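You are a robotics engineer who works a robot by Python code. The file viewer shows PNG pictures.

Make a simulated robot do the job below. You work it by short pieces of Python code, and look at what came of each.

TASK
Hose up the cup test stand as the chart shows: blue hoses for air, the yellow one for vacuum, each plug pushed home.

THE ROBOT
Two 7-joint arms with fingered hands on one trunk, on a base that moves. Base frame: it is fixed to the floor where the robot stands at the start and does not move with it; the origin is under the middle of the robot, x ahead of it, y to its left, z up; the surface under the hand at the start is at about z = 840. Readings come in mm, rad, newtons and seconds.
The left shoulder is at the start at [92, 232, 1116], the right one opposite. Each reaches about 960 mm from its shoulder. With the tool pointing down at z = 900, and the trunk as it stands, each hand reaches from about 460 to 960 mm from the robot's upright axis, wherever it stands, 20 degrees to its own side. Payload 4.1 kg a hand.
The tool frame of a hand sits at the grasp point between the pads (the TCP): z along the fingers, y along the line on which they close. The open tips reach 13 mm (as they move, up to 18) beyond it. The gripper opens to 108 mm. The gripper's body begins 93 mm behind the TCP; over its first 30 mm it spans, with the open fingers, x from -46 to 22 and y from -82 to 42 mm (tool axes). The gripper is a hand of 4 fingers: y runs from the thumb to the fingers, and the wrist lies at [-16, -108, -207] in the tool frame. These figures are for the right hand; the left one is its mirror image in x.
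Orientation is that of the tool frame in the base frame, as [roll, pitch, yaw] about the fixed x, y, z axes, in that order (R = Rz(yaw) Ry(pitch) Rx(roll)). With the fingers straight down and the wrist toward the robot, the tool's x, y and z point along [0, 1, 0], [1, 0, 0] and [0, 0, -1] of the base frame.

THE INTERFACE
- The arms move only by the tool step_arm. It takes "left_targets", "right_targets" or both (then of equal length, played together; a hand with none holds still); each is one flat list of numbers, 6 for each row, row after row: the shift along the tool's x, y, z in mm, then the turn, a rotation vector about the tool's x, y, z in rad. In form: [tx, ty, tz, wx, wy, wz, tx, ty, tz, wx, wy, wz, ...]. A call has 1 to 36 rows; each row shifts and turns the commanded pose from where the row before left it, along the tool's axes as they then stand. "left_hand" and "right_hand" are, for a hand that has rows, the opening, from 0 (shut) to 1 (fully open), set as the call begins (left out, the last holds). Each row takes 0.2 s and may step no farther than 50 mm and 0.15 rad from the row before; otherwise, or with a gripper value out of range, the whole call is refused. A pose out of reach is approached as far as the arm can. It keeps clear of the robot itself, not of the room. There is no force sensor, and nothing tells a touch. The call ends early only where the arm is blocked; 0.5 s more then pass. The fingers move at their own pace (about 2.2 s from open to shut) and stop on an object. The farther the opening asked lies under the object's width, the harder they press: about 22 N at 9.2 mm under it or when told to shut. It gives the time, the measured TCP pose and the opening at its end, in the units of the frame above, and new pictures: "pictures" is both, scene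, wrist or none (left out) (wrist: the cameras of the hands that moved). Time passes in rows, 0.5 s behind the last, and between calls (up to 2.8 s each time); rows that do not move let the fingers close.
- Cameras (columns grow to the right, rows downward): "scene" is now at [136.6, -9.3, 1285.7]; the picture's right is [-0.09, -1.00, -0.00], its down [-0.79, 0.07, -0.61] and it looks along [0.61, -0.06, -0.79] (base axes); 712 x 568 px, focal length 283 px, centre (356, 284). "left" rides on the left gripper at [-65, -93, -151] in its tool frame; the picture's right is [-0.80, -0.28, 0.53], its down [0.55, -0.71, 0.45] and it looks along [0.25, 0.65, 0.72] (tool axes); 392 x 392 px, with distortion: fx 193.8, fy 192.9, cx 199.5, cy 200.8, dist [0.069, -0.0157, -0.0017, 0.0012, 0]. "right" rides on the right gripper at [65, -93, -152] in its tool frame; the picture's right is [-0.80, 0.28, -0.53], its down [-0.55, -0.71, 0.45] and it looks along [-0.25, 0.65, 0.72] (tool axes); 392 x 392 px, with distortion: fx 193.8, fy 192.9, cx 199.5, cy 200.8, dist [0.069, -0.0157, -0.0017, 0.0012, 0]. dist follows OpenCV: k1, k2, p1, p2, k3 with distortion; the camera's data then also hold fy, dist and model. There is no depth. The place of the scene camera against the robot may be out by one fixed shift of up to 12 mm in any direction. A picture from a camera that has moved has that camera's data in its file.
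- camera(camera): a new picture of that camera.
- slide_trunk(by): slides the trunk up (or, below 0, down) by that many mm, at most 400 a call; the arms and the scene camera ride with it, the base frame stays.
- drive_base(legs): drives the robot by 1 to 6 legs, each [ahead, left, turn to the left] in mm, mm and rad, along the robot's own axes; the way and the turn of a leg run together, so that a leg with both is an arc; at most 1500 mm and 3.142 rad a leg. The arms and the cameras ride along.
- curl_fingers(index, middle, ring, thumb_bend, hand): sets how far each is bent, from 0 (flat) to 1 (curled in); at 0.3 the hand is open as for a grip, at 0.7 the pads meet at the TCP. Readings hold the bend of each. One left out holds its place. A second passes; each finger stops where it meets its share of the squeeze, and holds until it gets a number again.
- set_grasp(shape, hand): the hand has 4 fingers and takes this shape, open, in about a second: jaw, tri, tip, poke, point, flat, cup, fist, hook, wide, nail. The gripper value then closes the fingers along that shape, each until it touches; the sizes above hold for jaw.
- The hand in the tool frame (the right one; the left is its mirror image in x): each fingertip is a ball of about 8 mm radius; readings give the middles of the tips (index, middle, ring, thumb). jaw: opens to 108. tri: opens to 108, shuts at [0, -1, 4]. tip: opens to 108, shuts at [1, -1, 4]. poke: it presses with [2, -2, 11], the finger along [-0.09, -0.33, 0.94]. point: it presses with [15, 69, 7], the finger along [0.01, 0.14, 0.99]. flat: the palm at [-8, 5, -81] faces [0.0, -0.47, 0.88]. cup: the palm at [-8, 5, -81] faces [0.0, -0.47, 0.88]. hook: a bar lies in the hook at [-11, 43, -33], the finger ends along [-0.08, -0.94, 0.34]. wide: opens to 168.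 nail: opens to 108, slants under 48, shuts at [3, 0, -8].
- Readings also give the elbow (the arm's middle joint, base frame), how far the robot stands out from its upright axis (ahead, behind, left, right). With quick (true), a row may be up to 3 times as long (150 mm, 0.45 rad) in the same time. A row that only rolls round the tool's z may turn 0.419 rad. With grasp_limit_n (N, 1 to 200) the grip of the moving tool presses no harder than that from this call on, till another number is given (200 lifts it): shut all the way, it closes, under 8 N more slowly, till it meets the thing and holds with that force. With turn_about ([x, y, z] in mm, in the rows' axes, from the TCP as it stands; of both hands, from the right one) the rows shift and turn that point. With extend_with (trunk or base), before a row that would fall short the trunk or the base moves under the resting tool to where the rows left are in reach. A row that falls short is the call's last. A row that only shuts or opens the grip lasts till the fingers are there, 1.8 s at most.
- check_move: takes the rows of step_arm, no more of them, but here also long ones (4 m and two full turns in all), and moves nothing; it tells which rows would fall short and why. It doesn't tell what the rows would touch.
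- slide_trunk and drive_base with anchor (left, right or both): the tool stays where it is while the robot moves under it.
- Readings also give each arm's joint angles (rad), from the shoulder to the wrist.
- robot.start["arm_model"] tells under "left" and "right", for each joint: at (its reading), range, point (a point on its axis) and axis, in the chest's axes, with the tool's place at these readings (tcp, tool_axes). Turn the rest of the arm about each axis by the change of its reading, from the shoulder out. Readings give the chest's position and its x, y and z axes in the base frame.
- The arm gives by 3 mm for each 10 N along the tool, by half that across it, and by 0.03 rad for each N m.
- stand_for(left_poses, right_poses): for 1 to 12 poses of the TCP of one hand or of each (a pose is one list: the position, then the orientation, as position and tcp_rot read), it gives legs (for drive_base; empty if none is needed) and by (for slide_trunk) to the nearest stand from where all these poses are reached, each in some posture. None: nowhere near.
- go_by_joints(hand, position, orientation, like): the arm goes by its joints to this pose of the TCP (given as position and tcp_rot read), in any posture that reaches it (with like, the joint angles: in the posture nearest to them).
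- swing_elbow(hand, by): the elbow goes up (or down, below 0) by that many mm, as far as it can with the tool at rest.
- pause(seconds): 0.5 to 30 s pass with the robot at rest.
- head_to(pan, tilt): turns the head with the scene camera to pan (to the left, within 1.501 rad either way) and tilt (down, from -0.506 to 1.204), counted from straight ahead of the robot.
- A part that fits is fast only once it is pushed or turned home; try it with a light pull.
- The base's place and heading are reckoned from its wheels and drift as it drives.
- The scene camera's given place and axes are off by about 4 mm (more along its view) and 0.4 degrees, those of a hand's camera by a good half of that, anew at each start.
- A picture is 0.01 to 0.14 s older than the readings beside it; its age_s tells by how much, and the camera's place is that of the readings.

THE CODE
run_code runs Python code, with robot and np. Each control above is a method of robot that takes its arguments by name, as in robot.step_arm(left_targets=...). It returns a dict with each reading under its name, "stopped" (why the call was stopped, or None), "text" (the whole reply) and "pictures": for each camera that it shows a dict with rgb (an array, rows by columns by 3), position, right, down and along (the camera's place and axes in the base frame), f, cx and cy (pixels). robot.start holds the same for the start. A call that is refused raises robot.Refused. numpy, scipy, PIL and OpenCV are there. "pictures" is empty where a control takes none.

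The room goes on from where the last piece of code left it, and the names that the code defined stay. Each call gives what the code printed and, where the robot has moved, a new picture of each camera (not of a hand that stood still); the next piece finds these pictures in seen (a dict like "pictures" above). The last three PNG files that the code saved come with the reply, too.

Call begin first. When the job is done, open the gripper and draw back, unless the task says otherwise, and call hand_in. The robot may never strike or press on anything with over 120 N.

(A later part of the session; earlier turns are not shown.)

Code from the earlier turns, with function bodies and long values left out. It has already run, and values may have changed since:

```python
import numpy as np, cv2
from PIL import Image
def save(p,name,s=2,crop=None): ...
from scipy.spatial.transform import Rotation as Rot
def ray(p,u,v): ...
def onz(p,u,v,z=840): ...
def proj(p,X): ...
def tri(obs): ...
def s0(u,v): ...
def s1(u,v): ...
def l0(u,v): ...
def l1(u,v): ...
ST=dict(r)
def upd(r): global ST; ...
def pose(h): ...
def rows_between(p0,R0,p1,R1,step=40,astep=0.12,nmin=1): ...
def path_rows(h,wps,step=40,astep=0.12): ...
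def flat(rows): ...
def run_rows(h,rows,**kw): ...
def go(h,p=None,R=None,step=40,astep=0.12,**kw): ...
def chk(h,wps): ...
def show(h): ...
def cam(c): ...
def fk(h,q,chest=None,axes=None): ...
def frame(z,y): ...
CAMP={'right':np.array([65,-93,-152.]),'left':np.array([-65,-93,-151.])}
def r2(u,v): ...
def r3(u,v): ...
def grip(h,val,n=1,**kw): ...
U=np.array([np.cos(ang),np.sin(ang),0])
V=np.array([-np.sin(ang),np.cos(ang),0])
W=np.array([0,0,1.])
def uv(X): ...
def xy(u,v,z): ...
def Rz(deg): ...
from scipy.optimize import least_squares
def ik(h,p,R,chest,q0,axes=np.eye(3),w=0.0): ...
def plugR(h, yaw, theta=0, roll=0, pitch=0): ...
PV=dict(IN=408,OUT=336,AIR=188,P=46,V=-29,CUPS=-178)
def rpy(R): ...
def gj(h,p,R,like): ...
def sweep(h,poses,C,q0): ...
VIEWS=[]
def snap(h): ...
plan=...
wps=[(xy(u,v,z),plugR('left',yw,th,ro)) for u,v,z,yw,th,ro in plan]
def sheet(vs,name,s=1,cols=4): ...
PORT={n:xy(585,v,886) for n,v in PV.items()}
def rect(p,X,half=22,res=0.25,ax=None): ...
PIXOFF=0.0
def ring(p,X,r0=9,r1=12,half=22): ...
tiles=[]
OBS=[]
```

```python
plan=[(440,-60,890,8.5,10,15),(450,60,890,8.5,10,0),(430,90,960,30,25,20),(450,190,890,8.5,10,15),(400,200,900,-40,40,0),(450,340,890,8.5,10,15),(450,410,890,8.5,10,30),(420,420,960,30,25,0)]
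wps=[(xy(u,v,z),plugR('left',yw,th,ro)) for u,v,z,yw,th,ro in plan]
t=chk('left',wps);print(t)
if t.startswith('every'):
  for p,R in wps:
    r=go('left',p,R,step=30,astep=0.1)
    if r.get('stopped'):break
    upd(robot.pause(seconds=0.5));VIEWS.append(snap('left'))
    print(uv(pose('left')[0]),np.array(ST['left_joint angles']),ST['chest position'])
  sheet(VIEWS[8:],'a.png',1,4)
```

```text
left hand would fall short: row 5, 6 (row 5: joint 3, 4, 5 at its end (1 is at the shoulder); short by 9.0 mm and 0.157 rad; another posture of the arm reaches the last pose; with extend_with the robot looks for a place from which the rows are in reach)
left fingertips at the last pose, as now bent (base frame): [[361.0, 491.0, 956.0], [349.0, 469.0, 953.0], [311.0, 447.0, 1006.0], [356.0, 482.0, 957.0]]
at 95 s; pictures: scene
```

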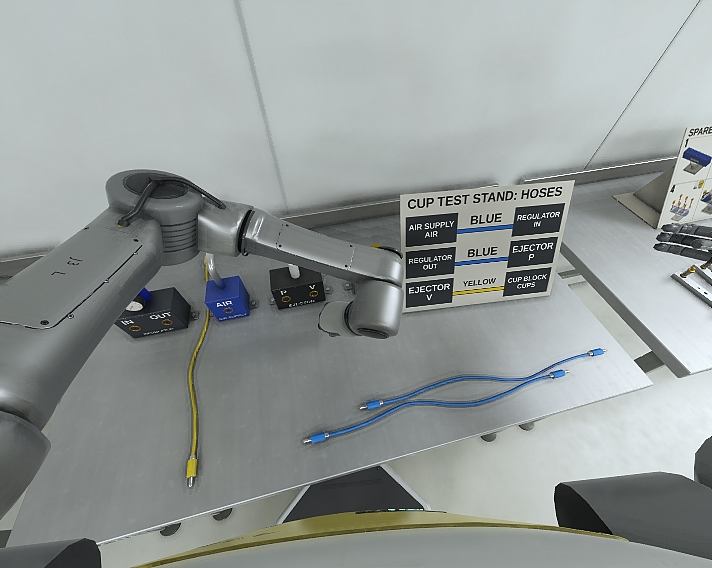

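```python
plan[4]=(490,200,900,0,40,20)
wps=[(xy(u,v,z),plugR('left',yw,th,ro)) for u,v,z,yw,th,ro in plan]
t=chk('left',wps);print(t)
if t.startswith('every'):
  for p,R in wps:
    r=go('left',p,R,step=30,astep=0.1)
    if r.get('stopped'):break
    upd(robot.pause(seconds=0.5));VIEWS.append(snap('left'))
    print(uv(pose('left')[0]),np.array(ST['left_joint angles']),ST['chest position'])
  sheet(VIEWS[8:],'a.png',1,4)
```

```text
every row is in reach
left fingertips at the last pose, as now bent (base frame): [[361.0, 492.0, 956.0], [348.0, 470.0, 953.0], [312.0, 447.0, 1005.0], [356.0, 482.0, 957.0]]
[440.113 -59.001 887.7  ] [ 1.288  0.365 -1.566  1.728 -1.93   1.712  0.323] [4.7, -3.9, 1303.2]
[450.977  59.697 890.4  ] [ 1.396  0.482 -1.799  1.819 -1.82   1.73   0.321] [2.8, -3.7, 1300.6]
[430.005  90.536 960.8  ] [ 1.395  0.672 -1.669  2.173 -1.89   1.719  0.993] [4.6, -2.9, 1299.4]
[449.959 188.866 890.   ] [ 1.339  0.979 -1.874  2.14  -2.065  1.401  0.241] [3.7, -1.9, 1303.6]
[488.827 200.651 899.5  ] [ 1.258  0.983 -1.927  2.314 -2.649  1.574  0.651] [2.8, -0.5, 1303.7]
[450.333 338.859 889.3  ] [ 1.415  1.347 -2.128  2.157 -2.192  1.143 -0.01 ] [3.2, -1.0, 1301.6]
[450.566 412.129 891.   ] [ 1.379  1.667 -2.199  1.993 -1.997  0.677 -0.517] [2.8, -0.6, 1301.6]
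[419.603 420.093 958.8  ] [ 1.4    1.436 -2.063  2.307 -2.206  1.604  0.421] [2.9, -1.0, 1301.6]
at 120 s; pictures: scene, left, a.png
```

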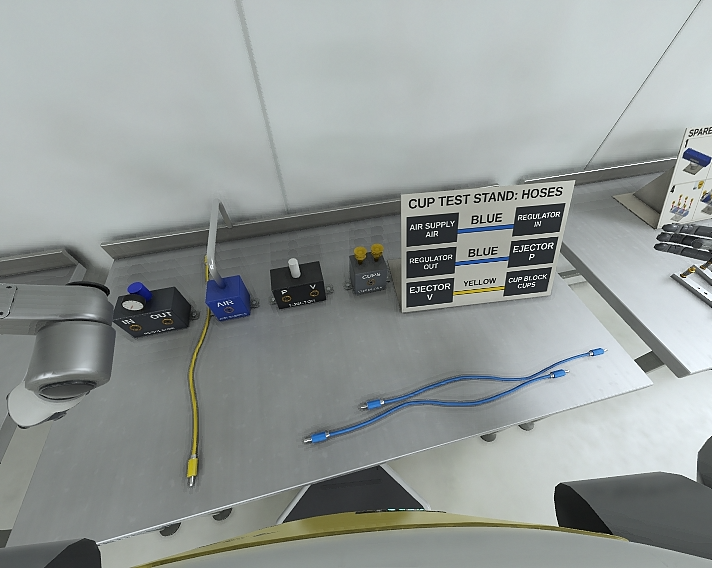

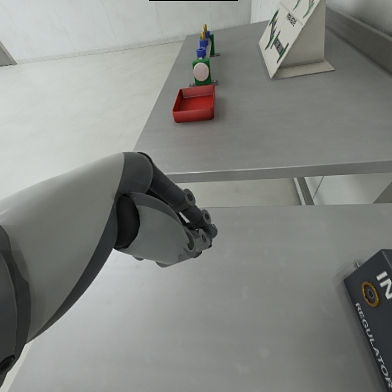

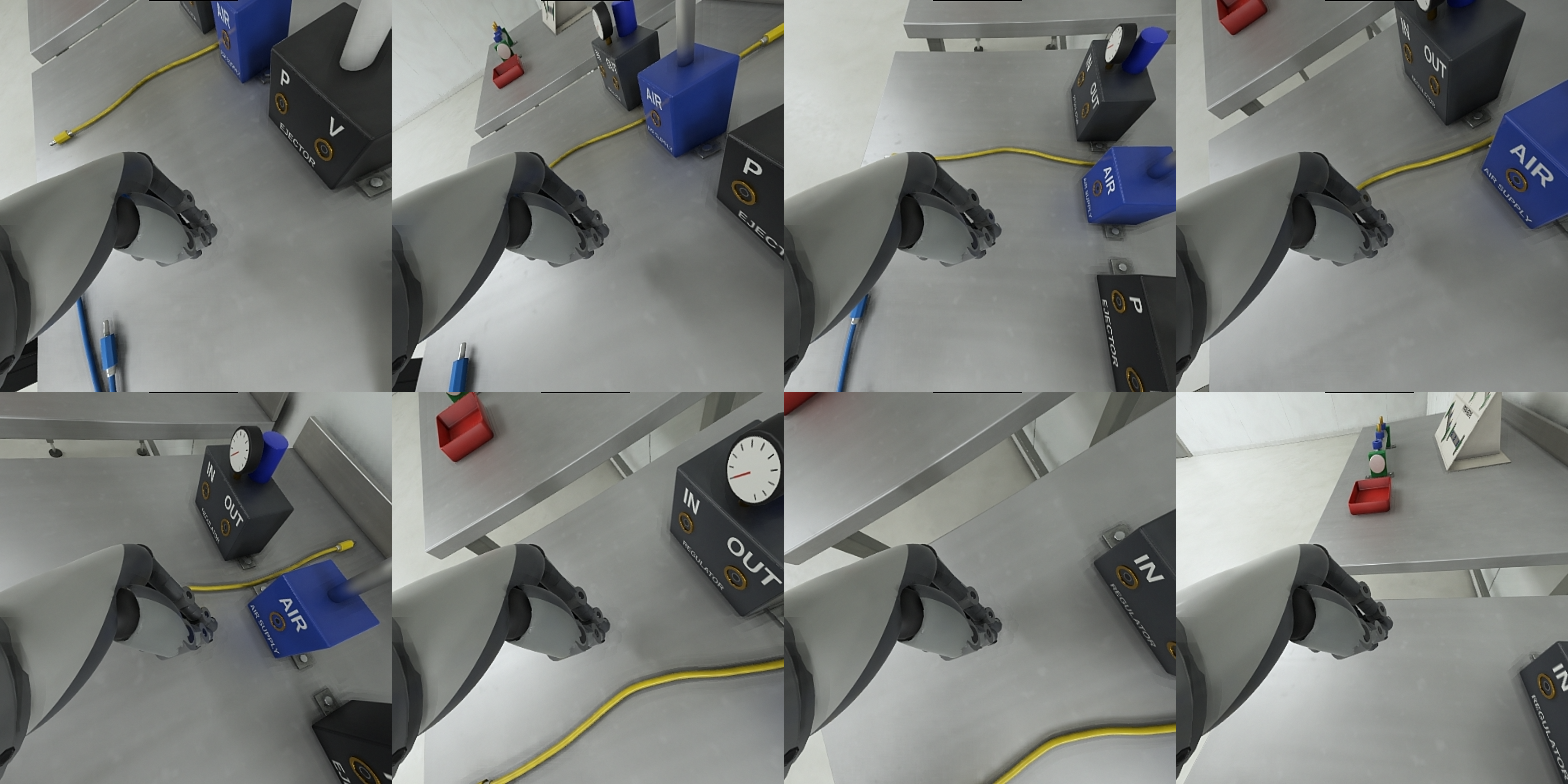

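```python
plan=[(380,-450,1100,190,0,0),(420,-260,920,160,0,0),(460,-120,900,150,0,0),(460,-60,890,188,0,-15),(470,40,895,150,0,0),(460,100,890,185,0,-20),(460,200,900,165,0,0)]
wps=[(xy(u,v,z),plugR('right',yw,th,ro)) for u,v,z,yw,th,ro in plan]
t=chk('right',wps);print(t)
for p,R in wps: print(uv(p+R@CAMP['right']),uv(p+R@np.array([-16,-108,-207])))
```

```text
every row is in reach
right fingertips at the last pose, as now bent (base frame): [[424.0, 302.0, 894.0], [442.0, 297.0, 894.0], [460.0, 293.0, 898.0], [417.0, 231.0, 896.0]]
[ 317.457 -544.67  1252.   ] [ 398.822 -557.544 1307.   ]
[ 318.501 -310.715 1072.   ] [ 382.528 -362.547 1127.   ]
[ 351.237 -152.319 1052.   ] [ 405.29  -214.482 1107.   ]
[ 393.875 -188.599 1012.751] [ 474.622 -218.029 1061.994]
[ 361.237    7.681 1047.   ] [ 415.29   -54.482 1102.   ]
[ 386.612  -35.15  1001.025] [ 465.452  -72.94  1047.578]
[ 363.307  140.632 1052.   ] [ 431.608   94.578 1107.   ]
at 122 s; pictures: scene
```

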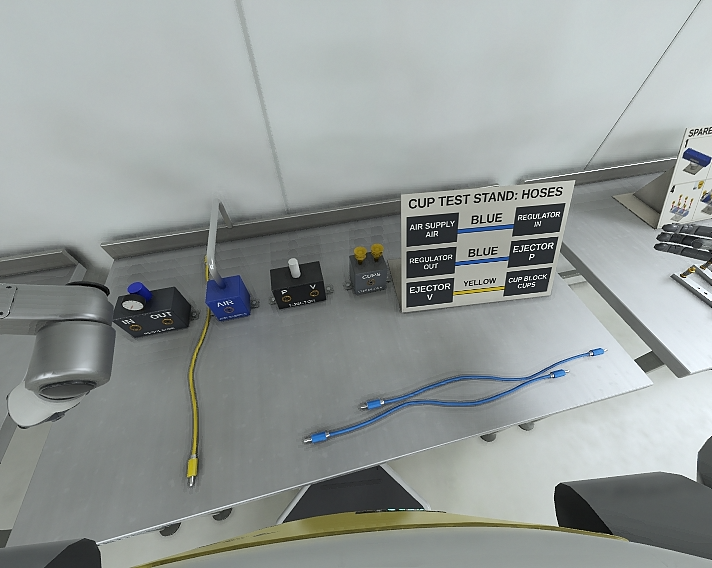

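```python
upd(robot.set_grasp(shape='tri',hand='right'));grip('right',0.1)
plan[3]=(440,-60,890,188,0,-15);plan[5]=(450,100,890,185,0,-20)
wps=[(xy(u,v,z),plugR('right',yw,th,ro)) for u,v,z,yw,th,ro in plan]
for i,(p,R) in enumerate(wps):
    r=go('right',p,R,step=30,astep=0.1)
    if r.get('stopped'):break
    upd(robot.pause(seconds=0.5))
    if i:VIEWS.append(snap('right'))
    print(uv(pose('right')[0]),np.array(ST['right_joint angles']),ST['chest position'])
sheet(VIEWS[16:],'a.png',1.3,3)
```

```text
[ 379.622 -449.55  1098.7  ] [ 1.257  1.726 -1.614  1.81  -0.688  1.157  1.381] [3.9, -0.5, 1305.2]
[ 419.805 -260.513  920.   ] [ 1.382  1.237 -2.086  1.977 -1.197  0.136  2.409] [4.1, 1.5, 1304.9]
[ 459.078 -118.154  901.2  ] [ 1.672  0.686 -2.468  2.026 -0.492 -0.449  2.269] [4.8, 0.9, 1306.5]
[440.836 -60.929 890.2  ] [ 1.061  0.813 -1.693  1.738 -0.836  0.356  1.73 ] [4.7, 0.8, 1306.5]
[471.301  40.078 894.1  ] [ 1.782  0.271 -2.391  1.902 -0.171 -0.529  2.344] [5.3, 1.9, 1306.0]
[448.38   99.822 888.9  ] [ 1.157  0.468 -1.766  1.606 -0.843  0.11   1.925] [5.3, 1.4, 1306.0]
[459.451 200.289 900.6  ] [ 1.888 -0.061 -2.302  1.552 -0.234 -0.239  2.494] [4.2, 3.3, 1304.8]
at 153 s; pictures: scene, right, a.png
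```

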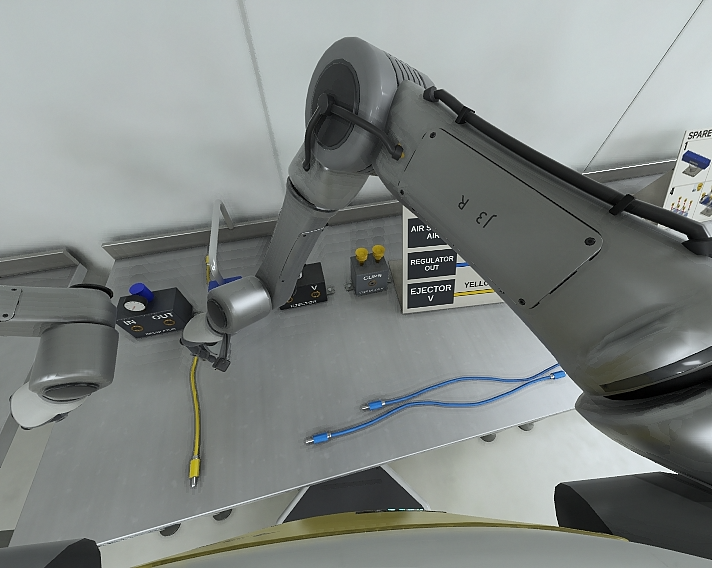

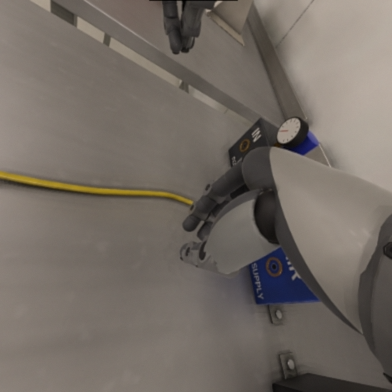

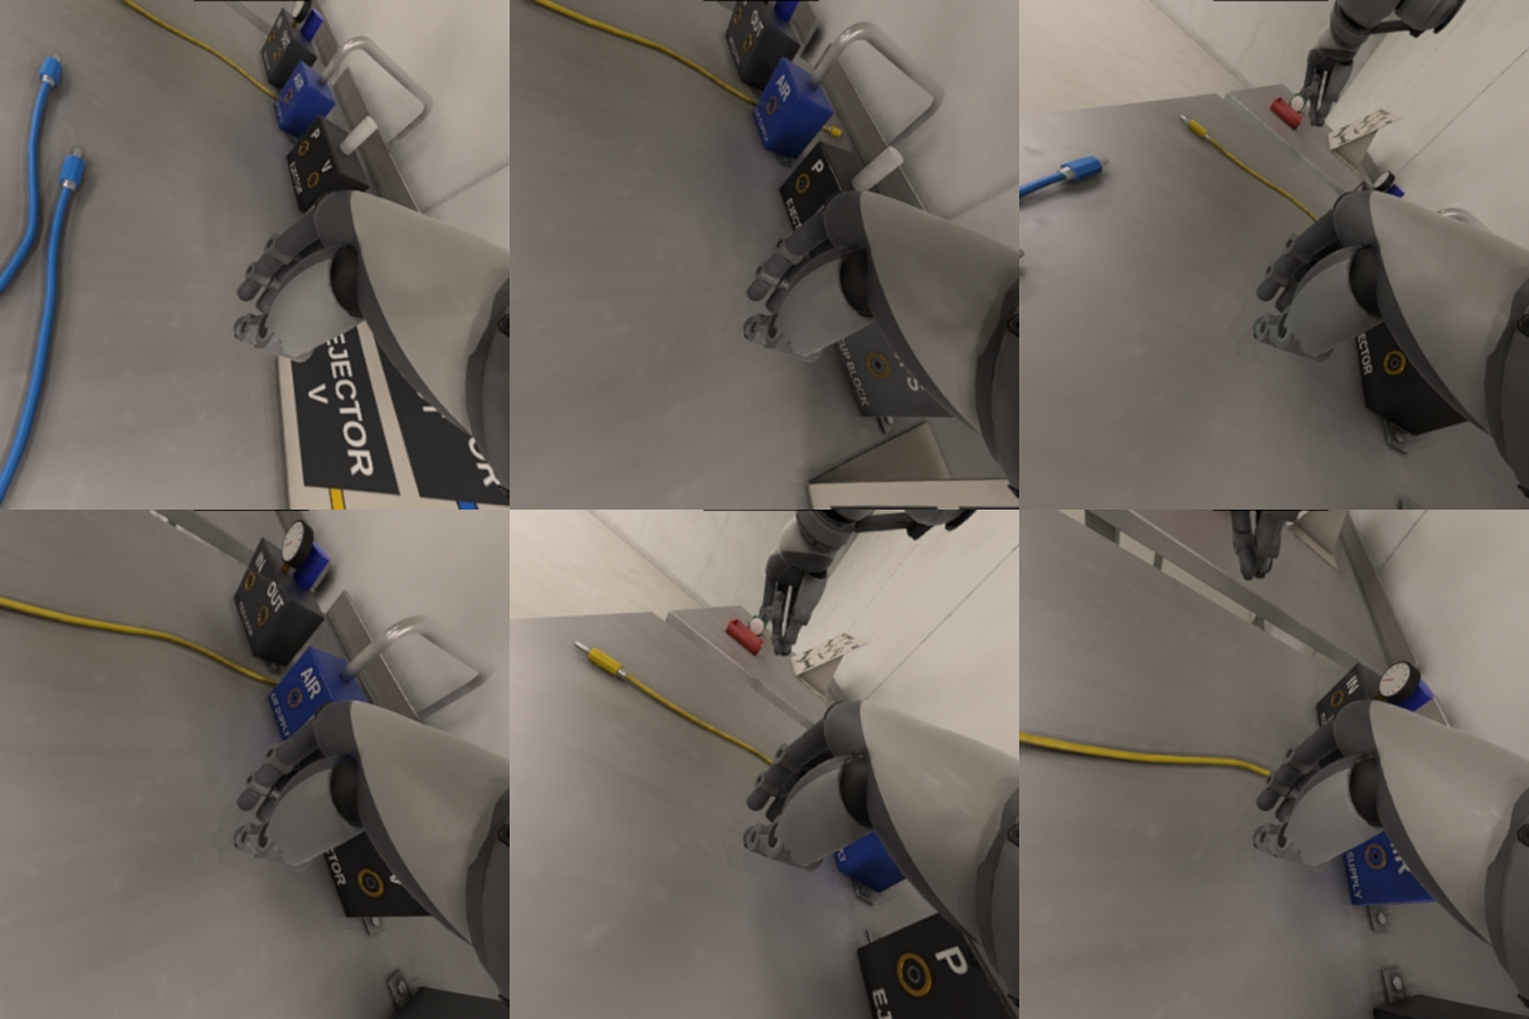

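```python
CAL={'left':np.zeros(6),'right':np.zeros(6)}
def corr(p,c=None):
    c=CAL[p['hand']] if c is None else c
    M=np.stack([p['right'],p['down'],p['along']],1);Uo,_,Vt=np.linalg.svd(M);M=Uo@Vt
    M2=M@Rot.from_rotvec(c[3:]).as_matrix();q=dict(p)
    q['position']=p['position']+M@c[:3];q['right'],q['down'],q['along']=M2.T;return q
names=list(PV)
def detect():
    obs=[]
    for i,p0 in enumerate(VIEWS):
        p=corr(p0)
        for n,X in PORT.items():
            q=proj(p,X)[0];d=X-p['position']
            if not(12<q[0]<378 and 10<q[1]<380) or d@p['along']<50 or np.linalg.norm(d)>380 or d@U/np.linalg.norm(d)<0.3:continue
            Xc,px,sc,im,ab=ring(p,X,half=24)
            if sc>0.72:obs.append((i,n,px,sc))
    return obs
def ba(obs):
    def f(x):
        c={'left':x[:6],'right':x[6:12]};Pn=x[12:].reshape(-1,3);res=[]
        cv=[corr(p,c[p['hand']]) for p in VIEWS]
        for i,n,px,sc in obs:res+=list((proj(cv[i],Pn[names.index(n)])[0]-px)/0.4)
        pr=np.r_[[2.5]*3,[0.005]*3]
        return np.r_[res,x[:6]/pr,x[6:12]/pr]
    x0=np.r_[CAL['left'],CAL['right'],np.ravel([PORT[n] for n in names])]
    s=least_squares(f,x0,loss='soft_l1',x_scale=np.r_[[1]*3,[.005]*3,[1]*3,[.005]*3,[1]*18]);return s
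for n in PORT:PORT[n]=xy(581,PV[n]-1,884)
for it in range(3):
    OBS=detect();s=ba(OBS);CAL['left']=s.x[:6];CAL['right']=s.x[6:12]
    for j,n in enumerate(names):PORT[n]=s.x[12+3*j:15+3*j]
sd=np.sqrt(np.diag(np.linalg.inv(s.jac.T@s.jac)))
print(CAL,sd[:12])
for j,n in enumerate(names):print(n,uv(PORT[n]),sd[12+3*j:15+3*j])
for k,(i,n,px,sc) in enumerate(OBS):print(i,n,round(sc,2),s.fun[2*k:2*k+2]*0.4,end=' | ')
```

```text
{'left': array([ 1.664,  0.662, -2.192,  0.008,  0.005,  0.001]), 'right': array([ 1.8  ,  1.053, -0.635, -0.004,  0.   ,  0.   ])} [1.092 1.094 0.579 0.004 0.004 0.002 1.31  1.733 0.73  0.005 0.004 0.003]
IN [584.587 401.756 885.367] [0.644 0.467 0.958]
OUT [584.38  329.632 885.26 ] [0.71  0.385 0.938]
AIR [585.778 185.824 883.052] [0.743 0.418 1.059]
P [584.739  41.762 884.268] [0.398 0.358 0.69 ]
V [582.923 -31.379 885.069] [0.641 0.502 0.835]
CUPS [ 583.192 -185.124  883.846] [1.83  0.511 2.351]
0 IN 0.91 [0.105 0.25 ] | 0 OUT 0.92 [0.369 0.201] | 1 IN 0.88 [-0.351  0.122] | 1 OUT 0.91 [-0.253  0.085] | 2 OUT 0.85 [0.16  0.218] | 2 AIR 0.87 [0.504 0.126] | 3 OUT 0.78 [-1.429 -0.093] | 3 AIR 0.84 [-0.733 -0.357] | 4 P 0.94 [0.078 0.112] | 5 P 0.9 [-0.966 -0.866] | 5 V 0.92 [-0.728 -0.384] | 6 V 0.89 [ 0.262 -0.42 ] | 6 CUPS 0.94 [ 0.146 -0.52 ] | 7 P 0.75 [ 0.22  -0.362] | 7 V 0.83 [0.001 0.08 ] | 7 CUPS 0.94 [-0.456 -0.369] | 8 P 0.81 [-0.129  0.112] | 8 V 0.86 [-0.919  0.739] | 9 P 0.88 [0.159 0.987] | 10 P 0.86 [ 0.014 -0.038] | 11 AIR 0.87 [0.275 0.897] | 12 IN 0.72 [ 0.005 -0.074] | 12 OUT 0.81 [ 0.019 -0.075] | 12 AIR 0.86 [ 0.336 -0.031] | 13 IN 0.83 [ 0.483 -0.535] | 13 OUT 0.89 [ 1.412 -0.128] | 14 IN 0.86 [-2.075  0.387] | 15 IN 0.9 [1.238 0.015] | 17 P 0.81 [-0.161  0.22 ] | 17 CUPS 0.92 [-1.134  0.839] | 18 V 0.9 [0.233 0.542] | 19 AIR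 0.79 [ 0.269 -0.25 ] | 19 V 0.92 [ 0.392 -0.028] | 20 P 0.95 [ 0.155 -0.187] | 21 AIR 0.87 [-0.73  -0.997] |
at 153 s; pictures: none, as the robot has not moved
```

```python
for n,v in dict(IN=401.7,OUT=329.7,AIR=185.8,P=41.5,V=-30.8,CUPS=-185.1).items():PV[n]=v;PORT[n]=xy(584.5,v,884.8)
Rp=plugR('right',180,-25,0);print(uv(Rp[:,2]),uv(Rp@np.array([-16,-108,-207])))
wps=[(xy(420,-100,930),plugR('right',185,-5,0)),(xy(420,-410,900),Rp),(xy(465,-410,868),Rp),(xy(600,-420,868),Rp)]
print(chk('right',wps))
```

```text
[ 0.418 -0.062 -0.906] [-88.143 -96.026 194.368]
every row is in reach
right fingertips at the last pose, as now bent (base frame): [[651.0, -313.0, 860.0], [668.0, -313.0, 869.0], [656.0, -333.0, 934.0], [658.0, -340.0, 865.0]]
at 155 s; pictures: scene
```

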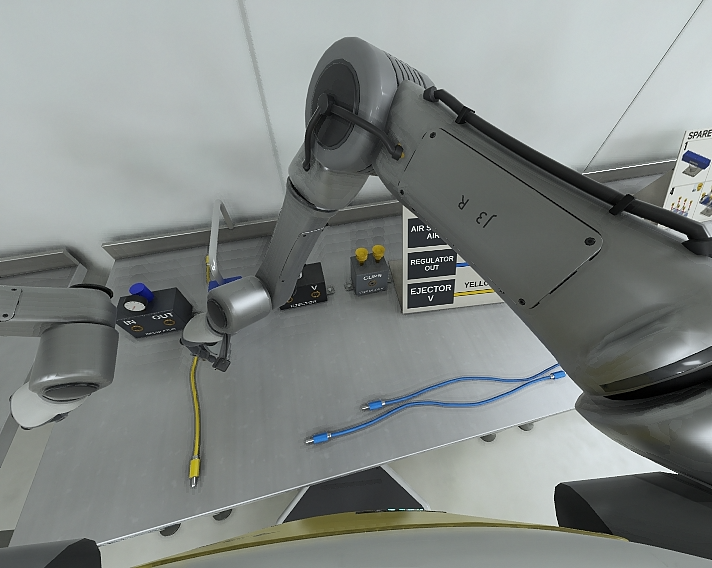

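```python
run_rows('right',path_rows('right',wps[:3],step=30))
go('right',xy(535,-415,868),Rp,step=6);show('right')
```

```text
right p [ 591.3 -332.9  866.1] rpy [-3.14   0.433  3.136] gap 10.3 q [0.75, 1.255, -1.408, 1.517, -0.644, 0.438, 0.988] elb [255.4, -569.9, 1230.9] chest [3.8, 0.5, 1308.6]
at 168 s; pictures: scene, right
```

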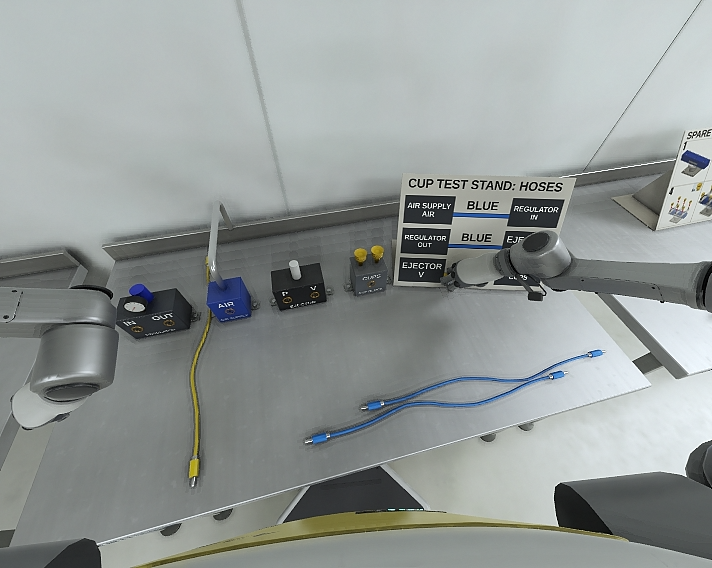

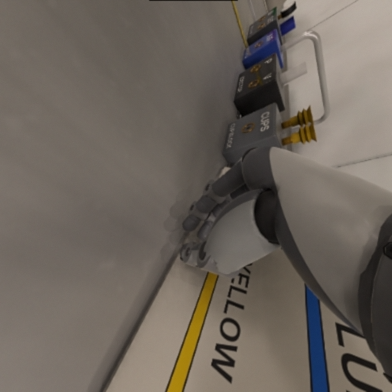

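```python
S6=cam('scene');save(S6,'a.png',5,(330,160,600,320))
print(uv(onz(S6,393,286)),uv(onz(S6,402.5,174,1110)),uv(onz(S6,575,177,1110)))
```

```text
[ 596.903 -253.435  840.   ] [ 736.851 -295.34  1110.   ] [ 622.936 -704.364 1110.   ]
at 170 s; pictures: a.png
```

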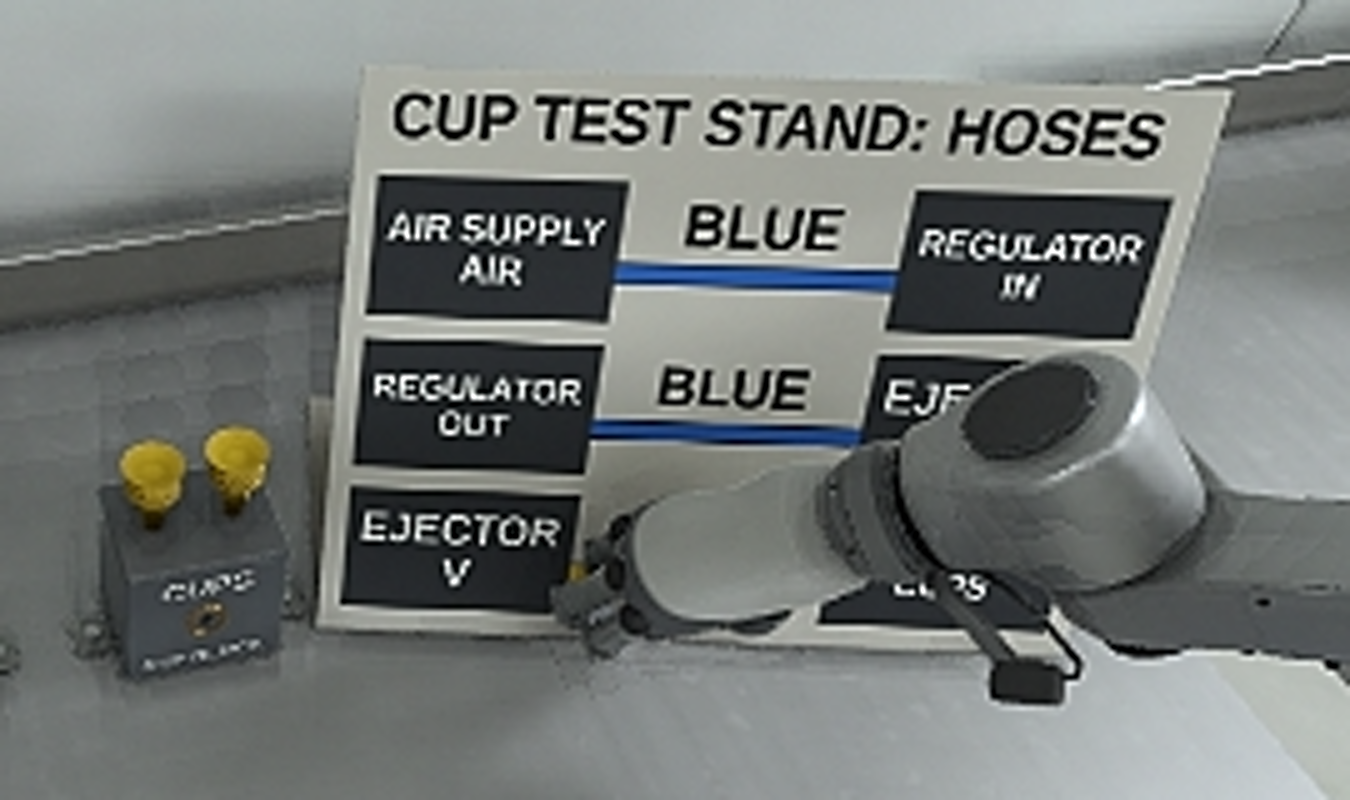

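```python
go('right',xy(430,-400,920),Rp,step=30)
go('left',xy(480,560,1020),plugR('left',10,5,10));show('left')
S7=cam('scene')
yt=onz(S7,194,487,849);yb=onz(S7,194.5,457,849);print(uv(yt),uv(yb))
save(S7,'a.png',8,(160,430,230,500))
pA=(yt+yb)/2
print(chk('right',[(xy(400,0,950),plugR('right',190,5,0)),(pA+[0,0,70],plugR('right',195,5,0)),(pA,plugR('right',195,5,0)),(xy(280,100,950),plugR('right',240,5,0)),(xy(330,-150,950),plugR('right',290,5,0)),(xy(480,-185,900),plugR('right',368.5,5,15)),(xy(560,-185,885),plugR('right',368.5,5,15))]))
```

```text
left p [ 389.9  624.2 1020.1] rpy [-2.968  0.091 -2.947] gap 0.0 q [1.51, 1.932, -1.995, 1.871, -1.909, 1.171, -1.004] elb [95.3, 603.5, 1429.9] chest [3.2, 1.1, 1308.3]
[228.177 261.756 849.   ] [278.818 265.722 849.   ]
every row is in reach
right fingertips at the last pose, as now bent (base frame): [[592.0, -112.0, 878.0], [574.0, -115.0, 877.0], [551.0, -115.0, 943.0], [579.0, -88.0, 886.0]]
at 176 s; pictures: scene, right, left, a.png
```

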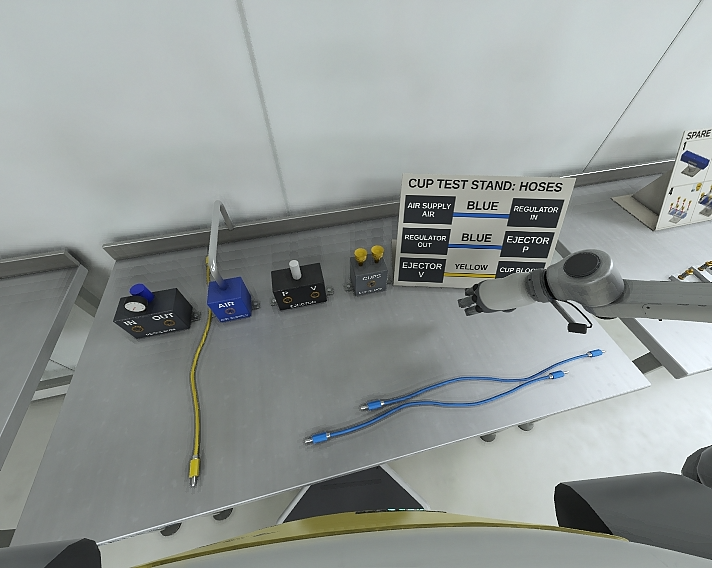

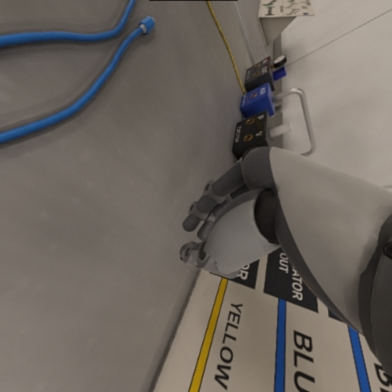

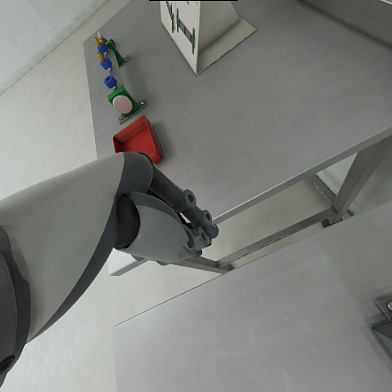

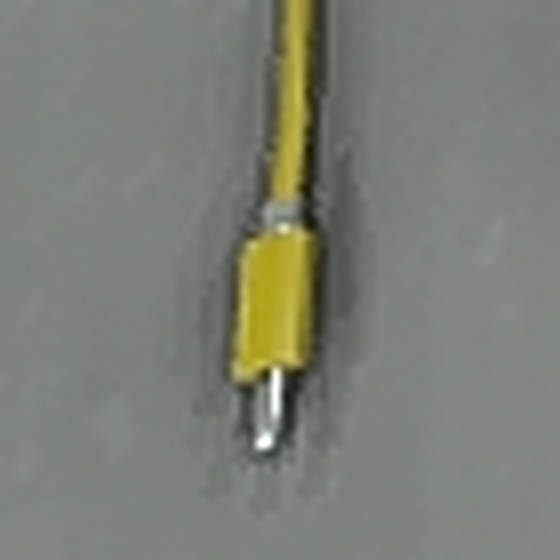

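```python
run_rows('right',path_rows('right',[(xy(400,0,950),plugR('right',190,5,0)),(xy(290,215,905),plugR('right',193,5,0))],step=35),right_hand=0.4)
upd(robot.pause(seconds=0.5));Y1=corr(snap('right'))
go('right',xy(300,262,890),plugR('right',193,5,0));upd(robot.pause(seconds=0.5));Y2=corr(snap('right'));show('right')
def crop(p,X,half=40,s=8,name=None):
    c=proj(p,X)[0];x0=int(np.clip(c[0]-half,0,p['rgb'].shape[1]-2*half));y0=int(np.clip(c[1]-half,0,p['rgb'].shape[0]-2*half))
    im=cv2.resize(np.ascontiguousarray(p['rgb'][y0:y0+2*half,x0:x0+2*half]),None,fx=s,fy=s,interpolation=cv2.INTER_CUBIC)
    return im,(x0,y0,s)
def unc(c,u,v):return (c[0]+(u+.5)/c[2]-.5,c[1]+(v+.5)/c[2]-.5)
i1,c1=crop(Y1,pA,45);i2,c2=crop(Y2,pA,45);Image.fromarray(np.hstack([i1,i2])).save('a.png');print(c1,c2)
```

```text
right p [257.8 303.  888.7] rpy [-3.14  -0.083 -2.919] gap 40.8 q [1.826, -0.195, -2.14, 1.524, -0.562, -0.031, 2.485] elb [409.9, -15.1, 1333.7] chest [2.3, 4.9, 1303.5]
(121, 163, 8) (99, 180, 8)
at 186 s; pictures: scene, right, a.png
```

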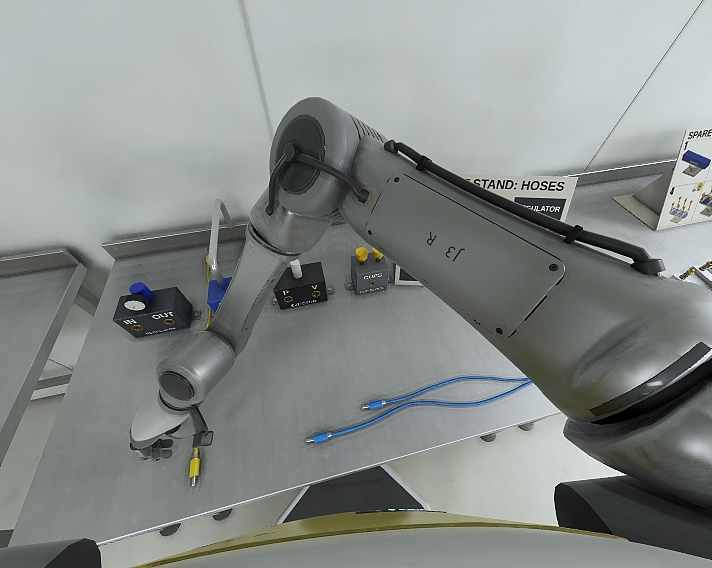

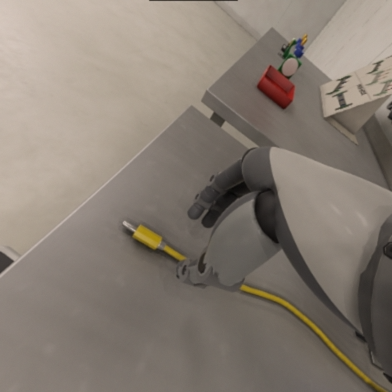

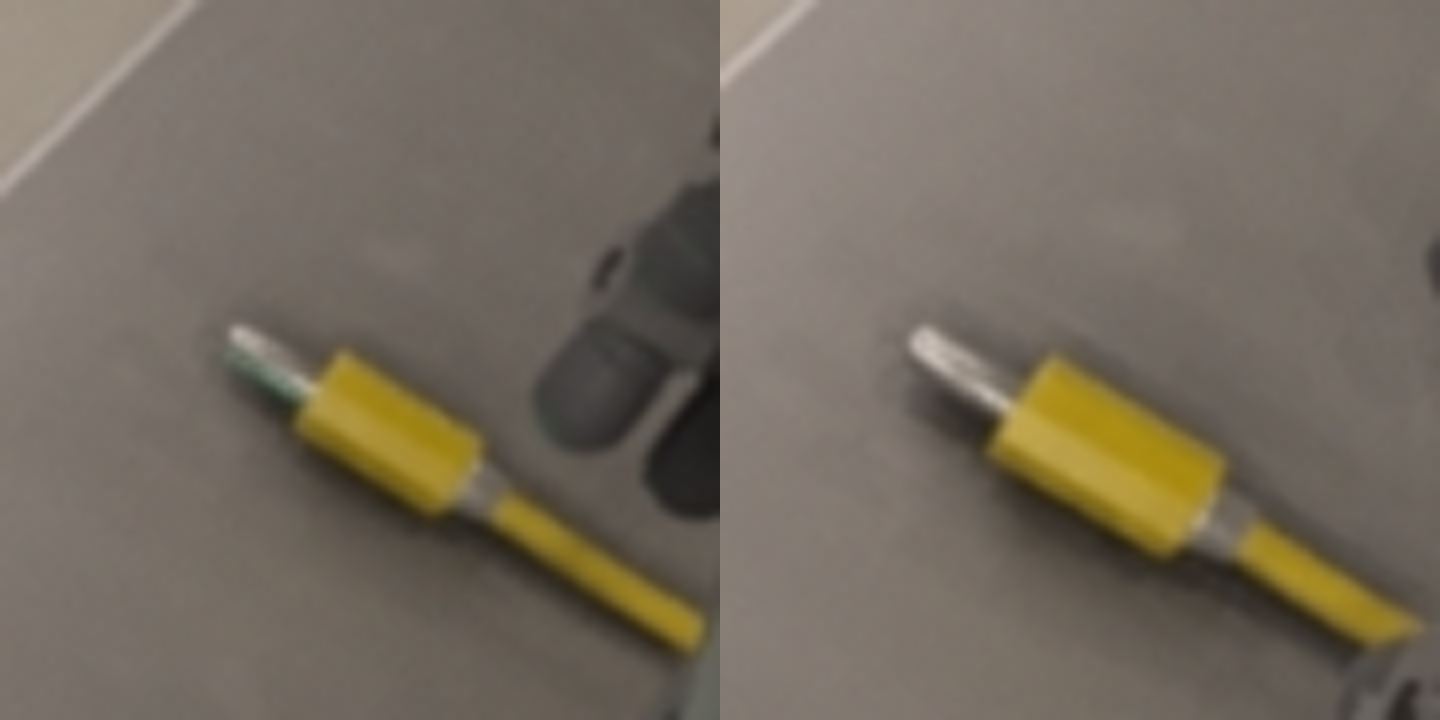

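```python
pts1=dict(tip=(226,340),front=(320,388),rear=(459,478),collar=(498,506),f1=(343,350),f2=(293,425),r1=(484,442),r2=(436,517))
pts2=dict(tip=(912-720,338),front=(1020-720,405),rear=(1196-720,512),collar=(1246-720,542),f1=(1053-720,356),f2=(987-720,453),r1=(1227-720,466),r2=(1165-720,558))
for k in pts1:
    a_=unc(c1,*pts1[k]);b_=unc(c2,*pts2[k]);X,e=tri([(Y1,*a_),(Y2,*b_)])
    print(k,uv(X),e,uv(onz(Y1,*a_,848)),uv(onz(Y2,*b_,848)))
i1,c1=crop(Y2,pA,30,4)
im,q,g_=rect(Y2,xy(255,262,848),half=45,res=0.125,ax=(-V,-U));Image.fromarray(im).save('a.png')
```

```text
tip [232.044 258.64  840.347] [0.2, 0.2] [232.498 253.801 848.   ] [233.143 255.051 848.   ]
front [249.294 253.015 852.293] [0.3, 0.3] [248.947 255.901 848.   ] [249.451 254.907 848.   ]
rear [275.83  252.888 852.787] [0.6, 0.6] [275.861 256.068 848.   ] [276.84 255.03 848.  ]
collar [283.941 254.06  850.435] [0.5, 0.5] [283.786 255.68  848.   ] [284.812 255.139 848.   ]
f1 [248.913 260.854 853.191] [0.4, 0.4] [248.468 264.562 848.   ] [249.109 263.352 848.   ]
f2 [249.269 246.872 848.637] [0.5, 0.5] [248.806 247.384 848.   ] [249.705 247.03  848.   ]
r1 [275.968 259.179 855.98 ] [0.5, 0.5] [276.465 264.756 848.   ] [277.246 263.122 848.   ]
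r2 [276.096 247.256 848.343] [0.3, 0.3] [275.807 247.508 848.   ] [276.457 247.357 848.   ]
at 186 s; pictures: a.png
```

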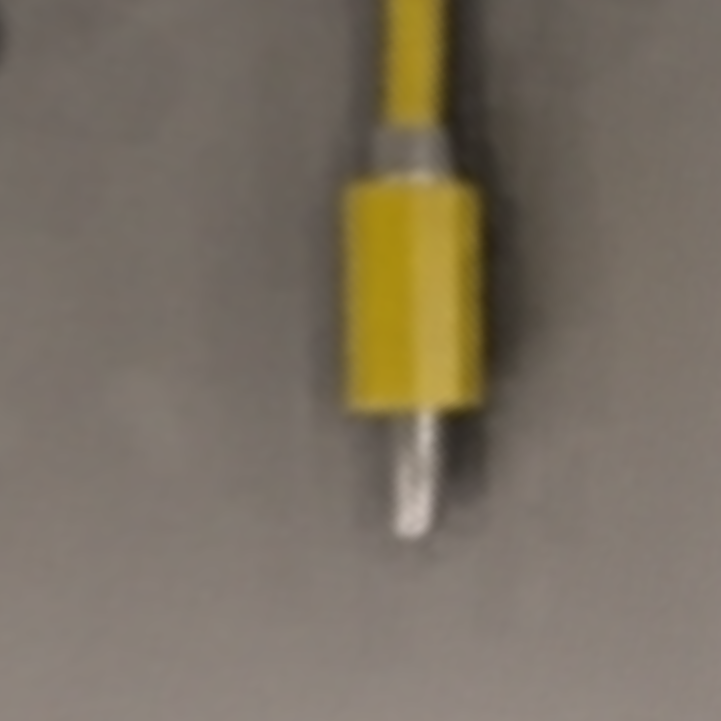

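```python
def vw(i,u,v):return (corr(VIEWS[i]),(u%784+.5)/2-.5,(v%784+.5)/2-.5)
for n,o in dict(airBL=[vw(2,526,1128),vw(3,1309,1158)],airBR=[vw(2,668,1092),vw(3,1434,1215),vw(4,428,385),vw(5,1212,344)],
  regBL=[vw(0,455,371),vw(1,1279,373)],regBR=[vw(0,664,318),vw(1,1493,443),vw(3,1212,1113)],regTL=[vw(0,401,288),vw(1,1261,276),vw(3,1053,963)],regTR=[vw(0,672,184),vw(1,1560,327),vw(3,1207,1022),vw(2,359,1083)],
  ejBL=[vw(4,539,351),vw(5,1297,375)],ejBR=[vw(5,1540,455),vw(6,456,1163),vw(7,1256,1113)],ejTL=[vw(4,506,250),vw(5,1284,273),vw(7,1086,972)],ejTR=[vw(6,407,1074),vw(7,1247,1018)],
  cupBL=[vw(6,587,1126),vw(7,1373,1165)],cupTL=[vw(6,574,1011),vw(7,1403,1061)],airTL=[vw(2,490,1026),vw(3,1325,1066),vw(5,1101,236)],airTR=[vw(2,679,944),vw(3,1512,1126),vw(4,368,306),vw(5,1181,250)]).items():
    X,e=tri(o);print(n,uv(X),e)
```

```text
airBL [594.439 224.82  833.832] [0.7, 0.7]
airBR [588.268 146.384 839.883] [2.6, 2.2, 2.0, 1.1]
regBL [588.617 428.792 840.55 ] [0.6, 0.6]
regBR [587.733 301.594 842.339] [1.5, 0.7, 1.0]
regTL [591.558 431.291 924.327] [0.3, 0.8, 0.5]
regTR [592.485 301.364 922.309] [0.9, 0.8, 3.0, 3.6]
ejBL [588.552  69.431 840.07 ] [1.3, 1.3]
ejBR [584.235 -58.535 843.773] [0.7, 1.7, 1.1]
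ejTL [587.244  69.248 925.801] [0.4, 0.9, 0.7]
ejTR [590.125 -58.201 922.928] [0.2, 0.2]
cupBL [ 586.608 -142.472  836.805] [1.7, 1.7]
cupTL [ 584.73  -142.079  925.818] [0.7, 0.7]
airTL [587.867 223.945 926.308] [0.8, 1.3, 1.1]
airTR [589.565 146.481 924.98 ] [0.3, 0.9, 2.1, 1.9]
at 186 s; pictures: none, as the robot has not moved
```

```python
def settle(h,p,R,n=2,tol=0.7,step=10):
    for i in range(n):
        p0,R0=pose(h)
        if np.linalg.norm(p0-p)<tol and np.linalg.norm(Rot.from_matrix(R0.T@R).as_rotvec())<0.008:break
        go(h,p,R,step=step,astep=0.06)
Rk=plugR('right',188.5,5,0);pk=xy(268.2,255.1,852.7)
go('right',pk+[0,0,25],Rk,right_hand=0.3);settle('right',pk+[0,0,25],Rk)
go('right',pk,Rk,step=5);show('right');print(uv(pose('right')[0]),ST['right_fingertips'])
G=corr(snap('right'));i1,c1=crop(G,pk,45,8);Image.fromarray(i1).save('a.png')
```

```text
right p [227.3 292.3 853.9] rpy [ 3.137 -0.09  -2.981] gap 32.3 q [1.073, -0.056, -1.751, 1.81, 0.665, -0.831, 0.609] elb [394.2, -131.7, 1100.6] chest [3.7, 3.3, 1304.9]
[268.008 255.492 853.9  ] [[8.8, 23.5, 3.7], [-8.8, 24.5, 3.1], [-27.0, -6.6, -59.7], [-1.4, -24.9, 3.3]]
at 194 s; pictures: scene, right, a.png
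```

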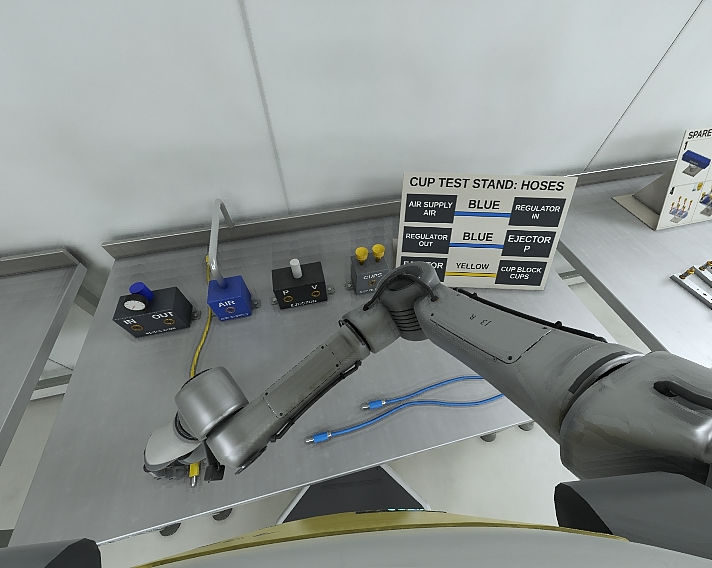

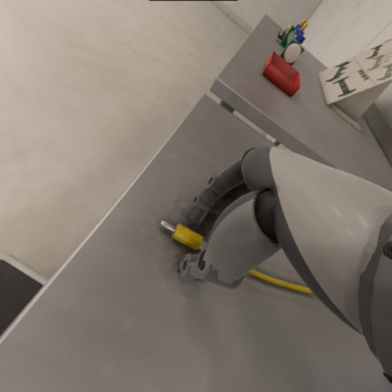

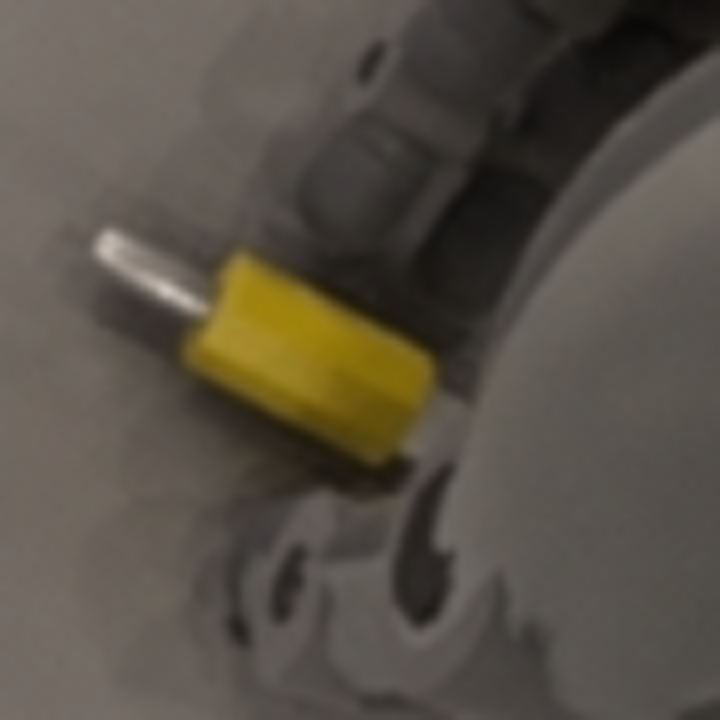

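```python
p,R=pose('right');go('right',p+[0,0,-1.5],None);print(uv(pose('right')[0]))
grip('right',0.0,n=1,grasp_limit_n=200);grip('right',0.0,n=3);print(uv(pose('right')[0]),ST['right_finger_gap'],ST['right_fingertips'])
G1=corr(snap('right'))
p,R=pose('right');go('right',p+[0,0,25],None,step=6);print(uv(pose('right')[0]),ST['right_finger_gap'],ST['right_fingertips']);show('right')
G2=corr(snap('right'))
i1,c1=crop(G1,G1['tool'][0]+G1['tool'][1][:,0]*12,40,9);i2,c2=crop(G2,G2['tool'][0]+G2['tool'][1][:,0]*12,40,9);Image.fromarray(np.hstack([i1,i2])).save('a.png');print(c1,c2)
```

```text
[267.84 255.72 854.  ]
[268.176 255.265 853.5  ] 5.3 [[10.6, 8.3, 5.1], [-9.7, 11.0, 2.3], [-26.2, -5.6, -70.3], [0.3, -13.9, 3.2]]
[268.715 255.488 875.   ] 2.6 [[10.6, 8.3, 5.1], [-8.9, 10.9, 3.5], [-27.2, -5.4, -71.6], [-0.2, -12.3, 4.1]]
right p [228.  292.4 875. ] rpy [ 3.141 -0.091 -2.986] gap 2.6 q [1.107, -0.047, -1.717, 1.859, 0.691, -0.869, 0.625] elb [398.2, -132.7, 1116.5] chest [4.1, 3.4, 1304.8]
(145, 190, 9) (145, 191, 9)
at 201 s; pictures: scene, right, a.png
```

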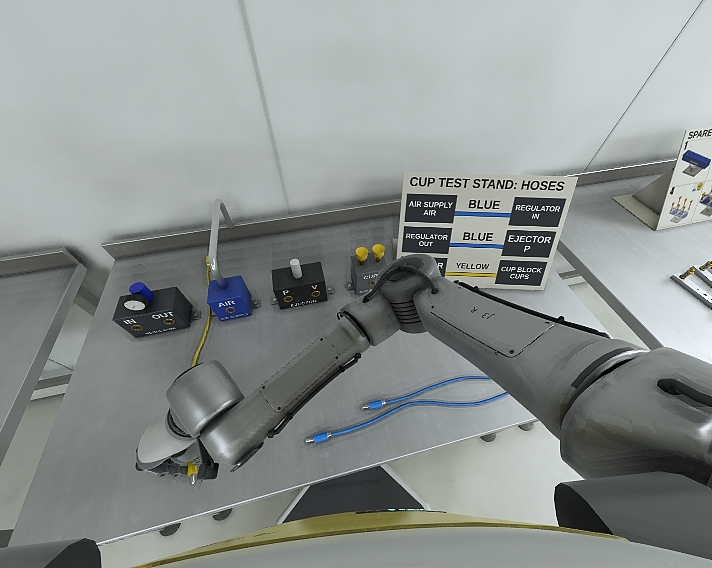

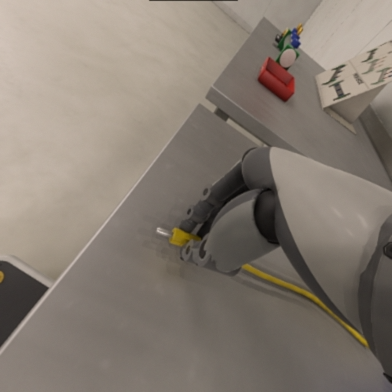

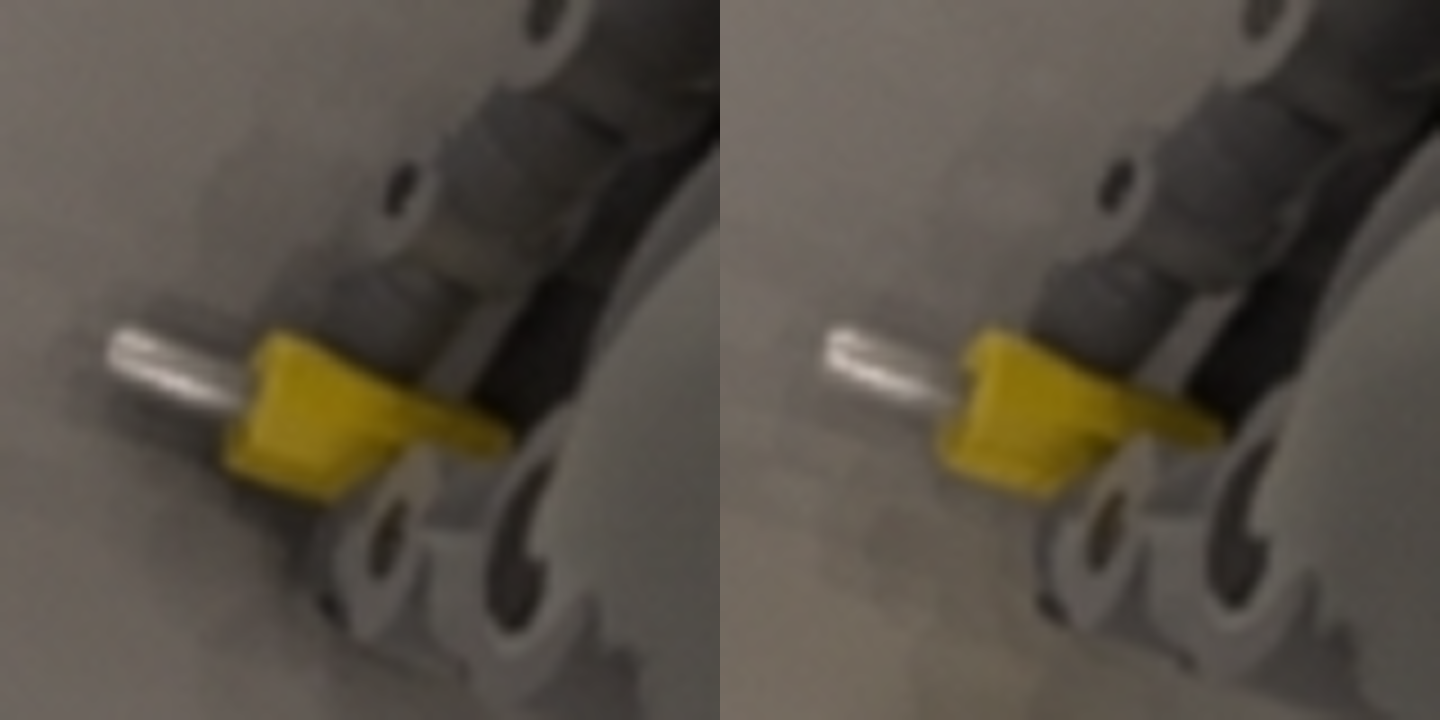

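```python
wps=[(xy(250,255,1000),plugR('right',195,5,0)),(xy(260,200,1130),plugR('right',215,5,0)),(xy(290,50,1130),plugR('right',240,5,0)),(xy(330,-150,1000),plugR('right',290,5,0)),(xy(480,-185,900),plugR('right',368.5,5,15)),(xy(560,-185,885),plugR('right',368.5,5,15))]
print(chk('right',wps))
go('right',*wps[0],step=15);show('right');print(ST['right_fingertips'])
```

```text
every row is in reach
right fingertips at the last pose, as now bent (base frame): [[593.0, -108.0, 883.0], [573.0, -112.0, 881.0], [549.0, -119.0, 956.0], [579.0, -87.0, 889.0]]
right p [ 209.1  288.2 1000.9] rpy [-3.139 -0.082 -2.888] gap 2.6 q [1.445, -0.023, -1.583, 2.061, 0.909, -0.878, 0.733] elb [441.1, -101.7, 1237.7] chest [4.0, 3.2, 1305.6]
[[10.6, 8.3, 5.1], [-7.9, 11.4, 5.2], [-27.2, -5.4, -71.6], [-0.1, -13.9, 3.8]]
at 206 s; pictures: scene, right
```

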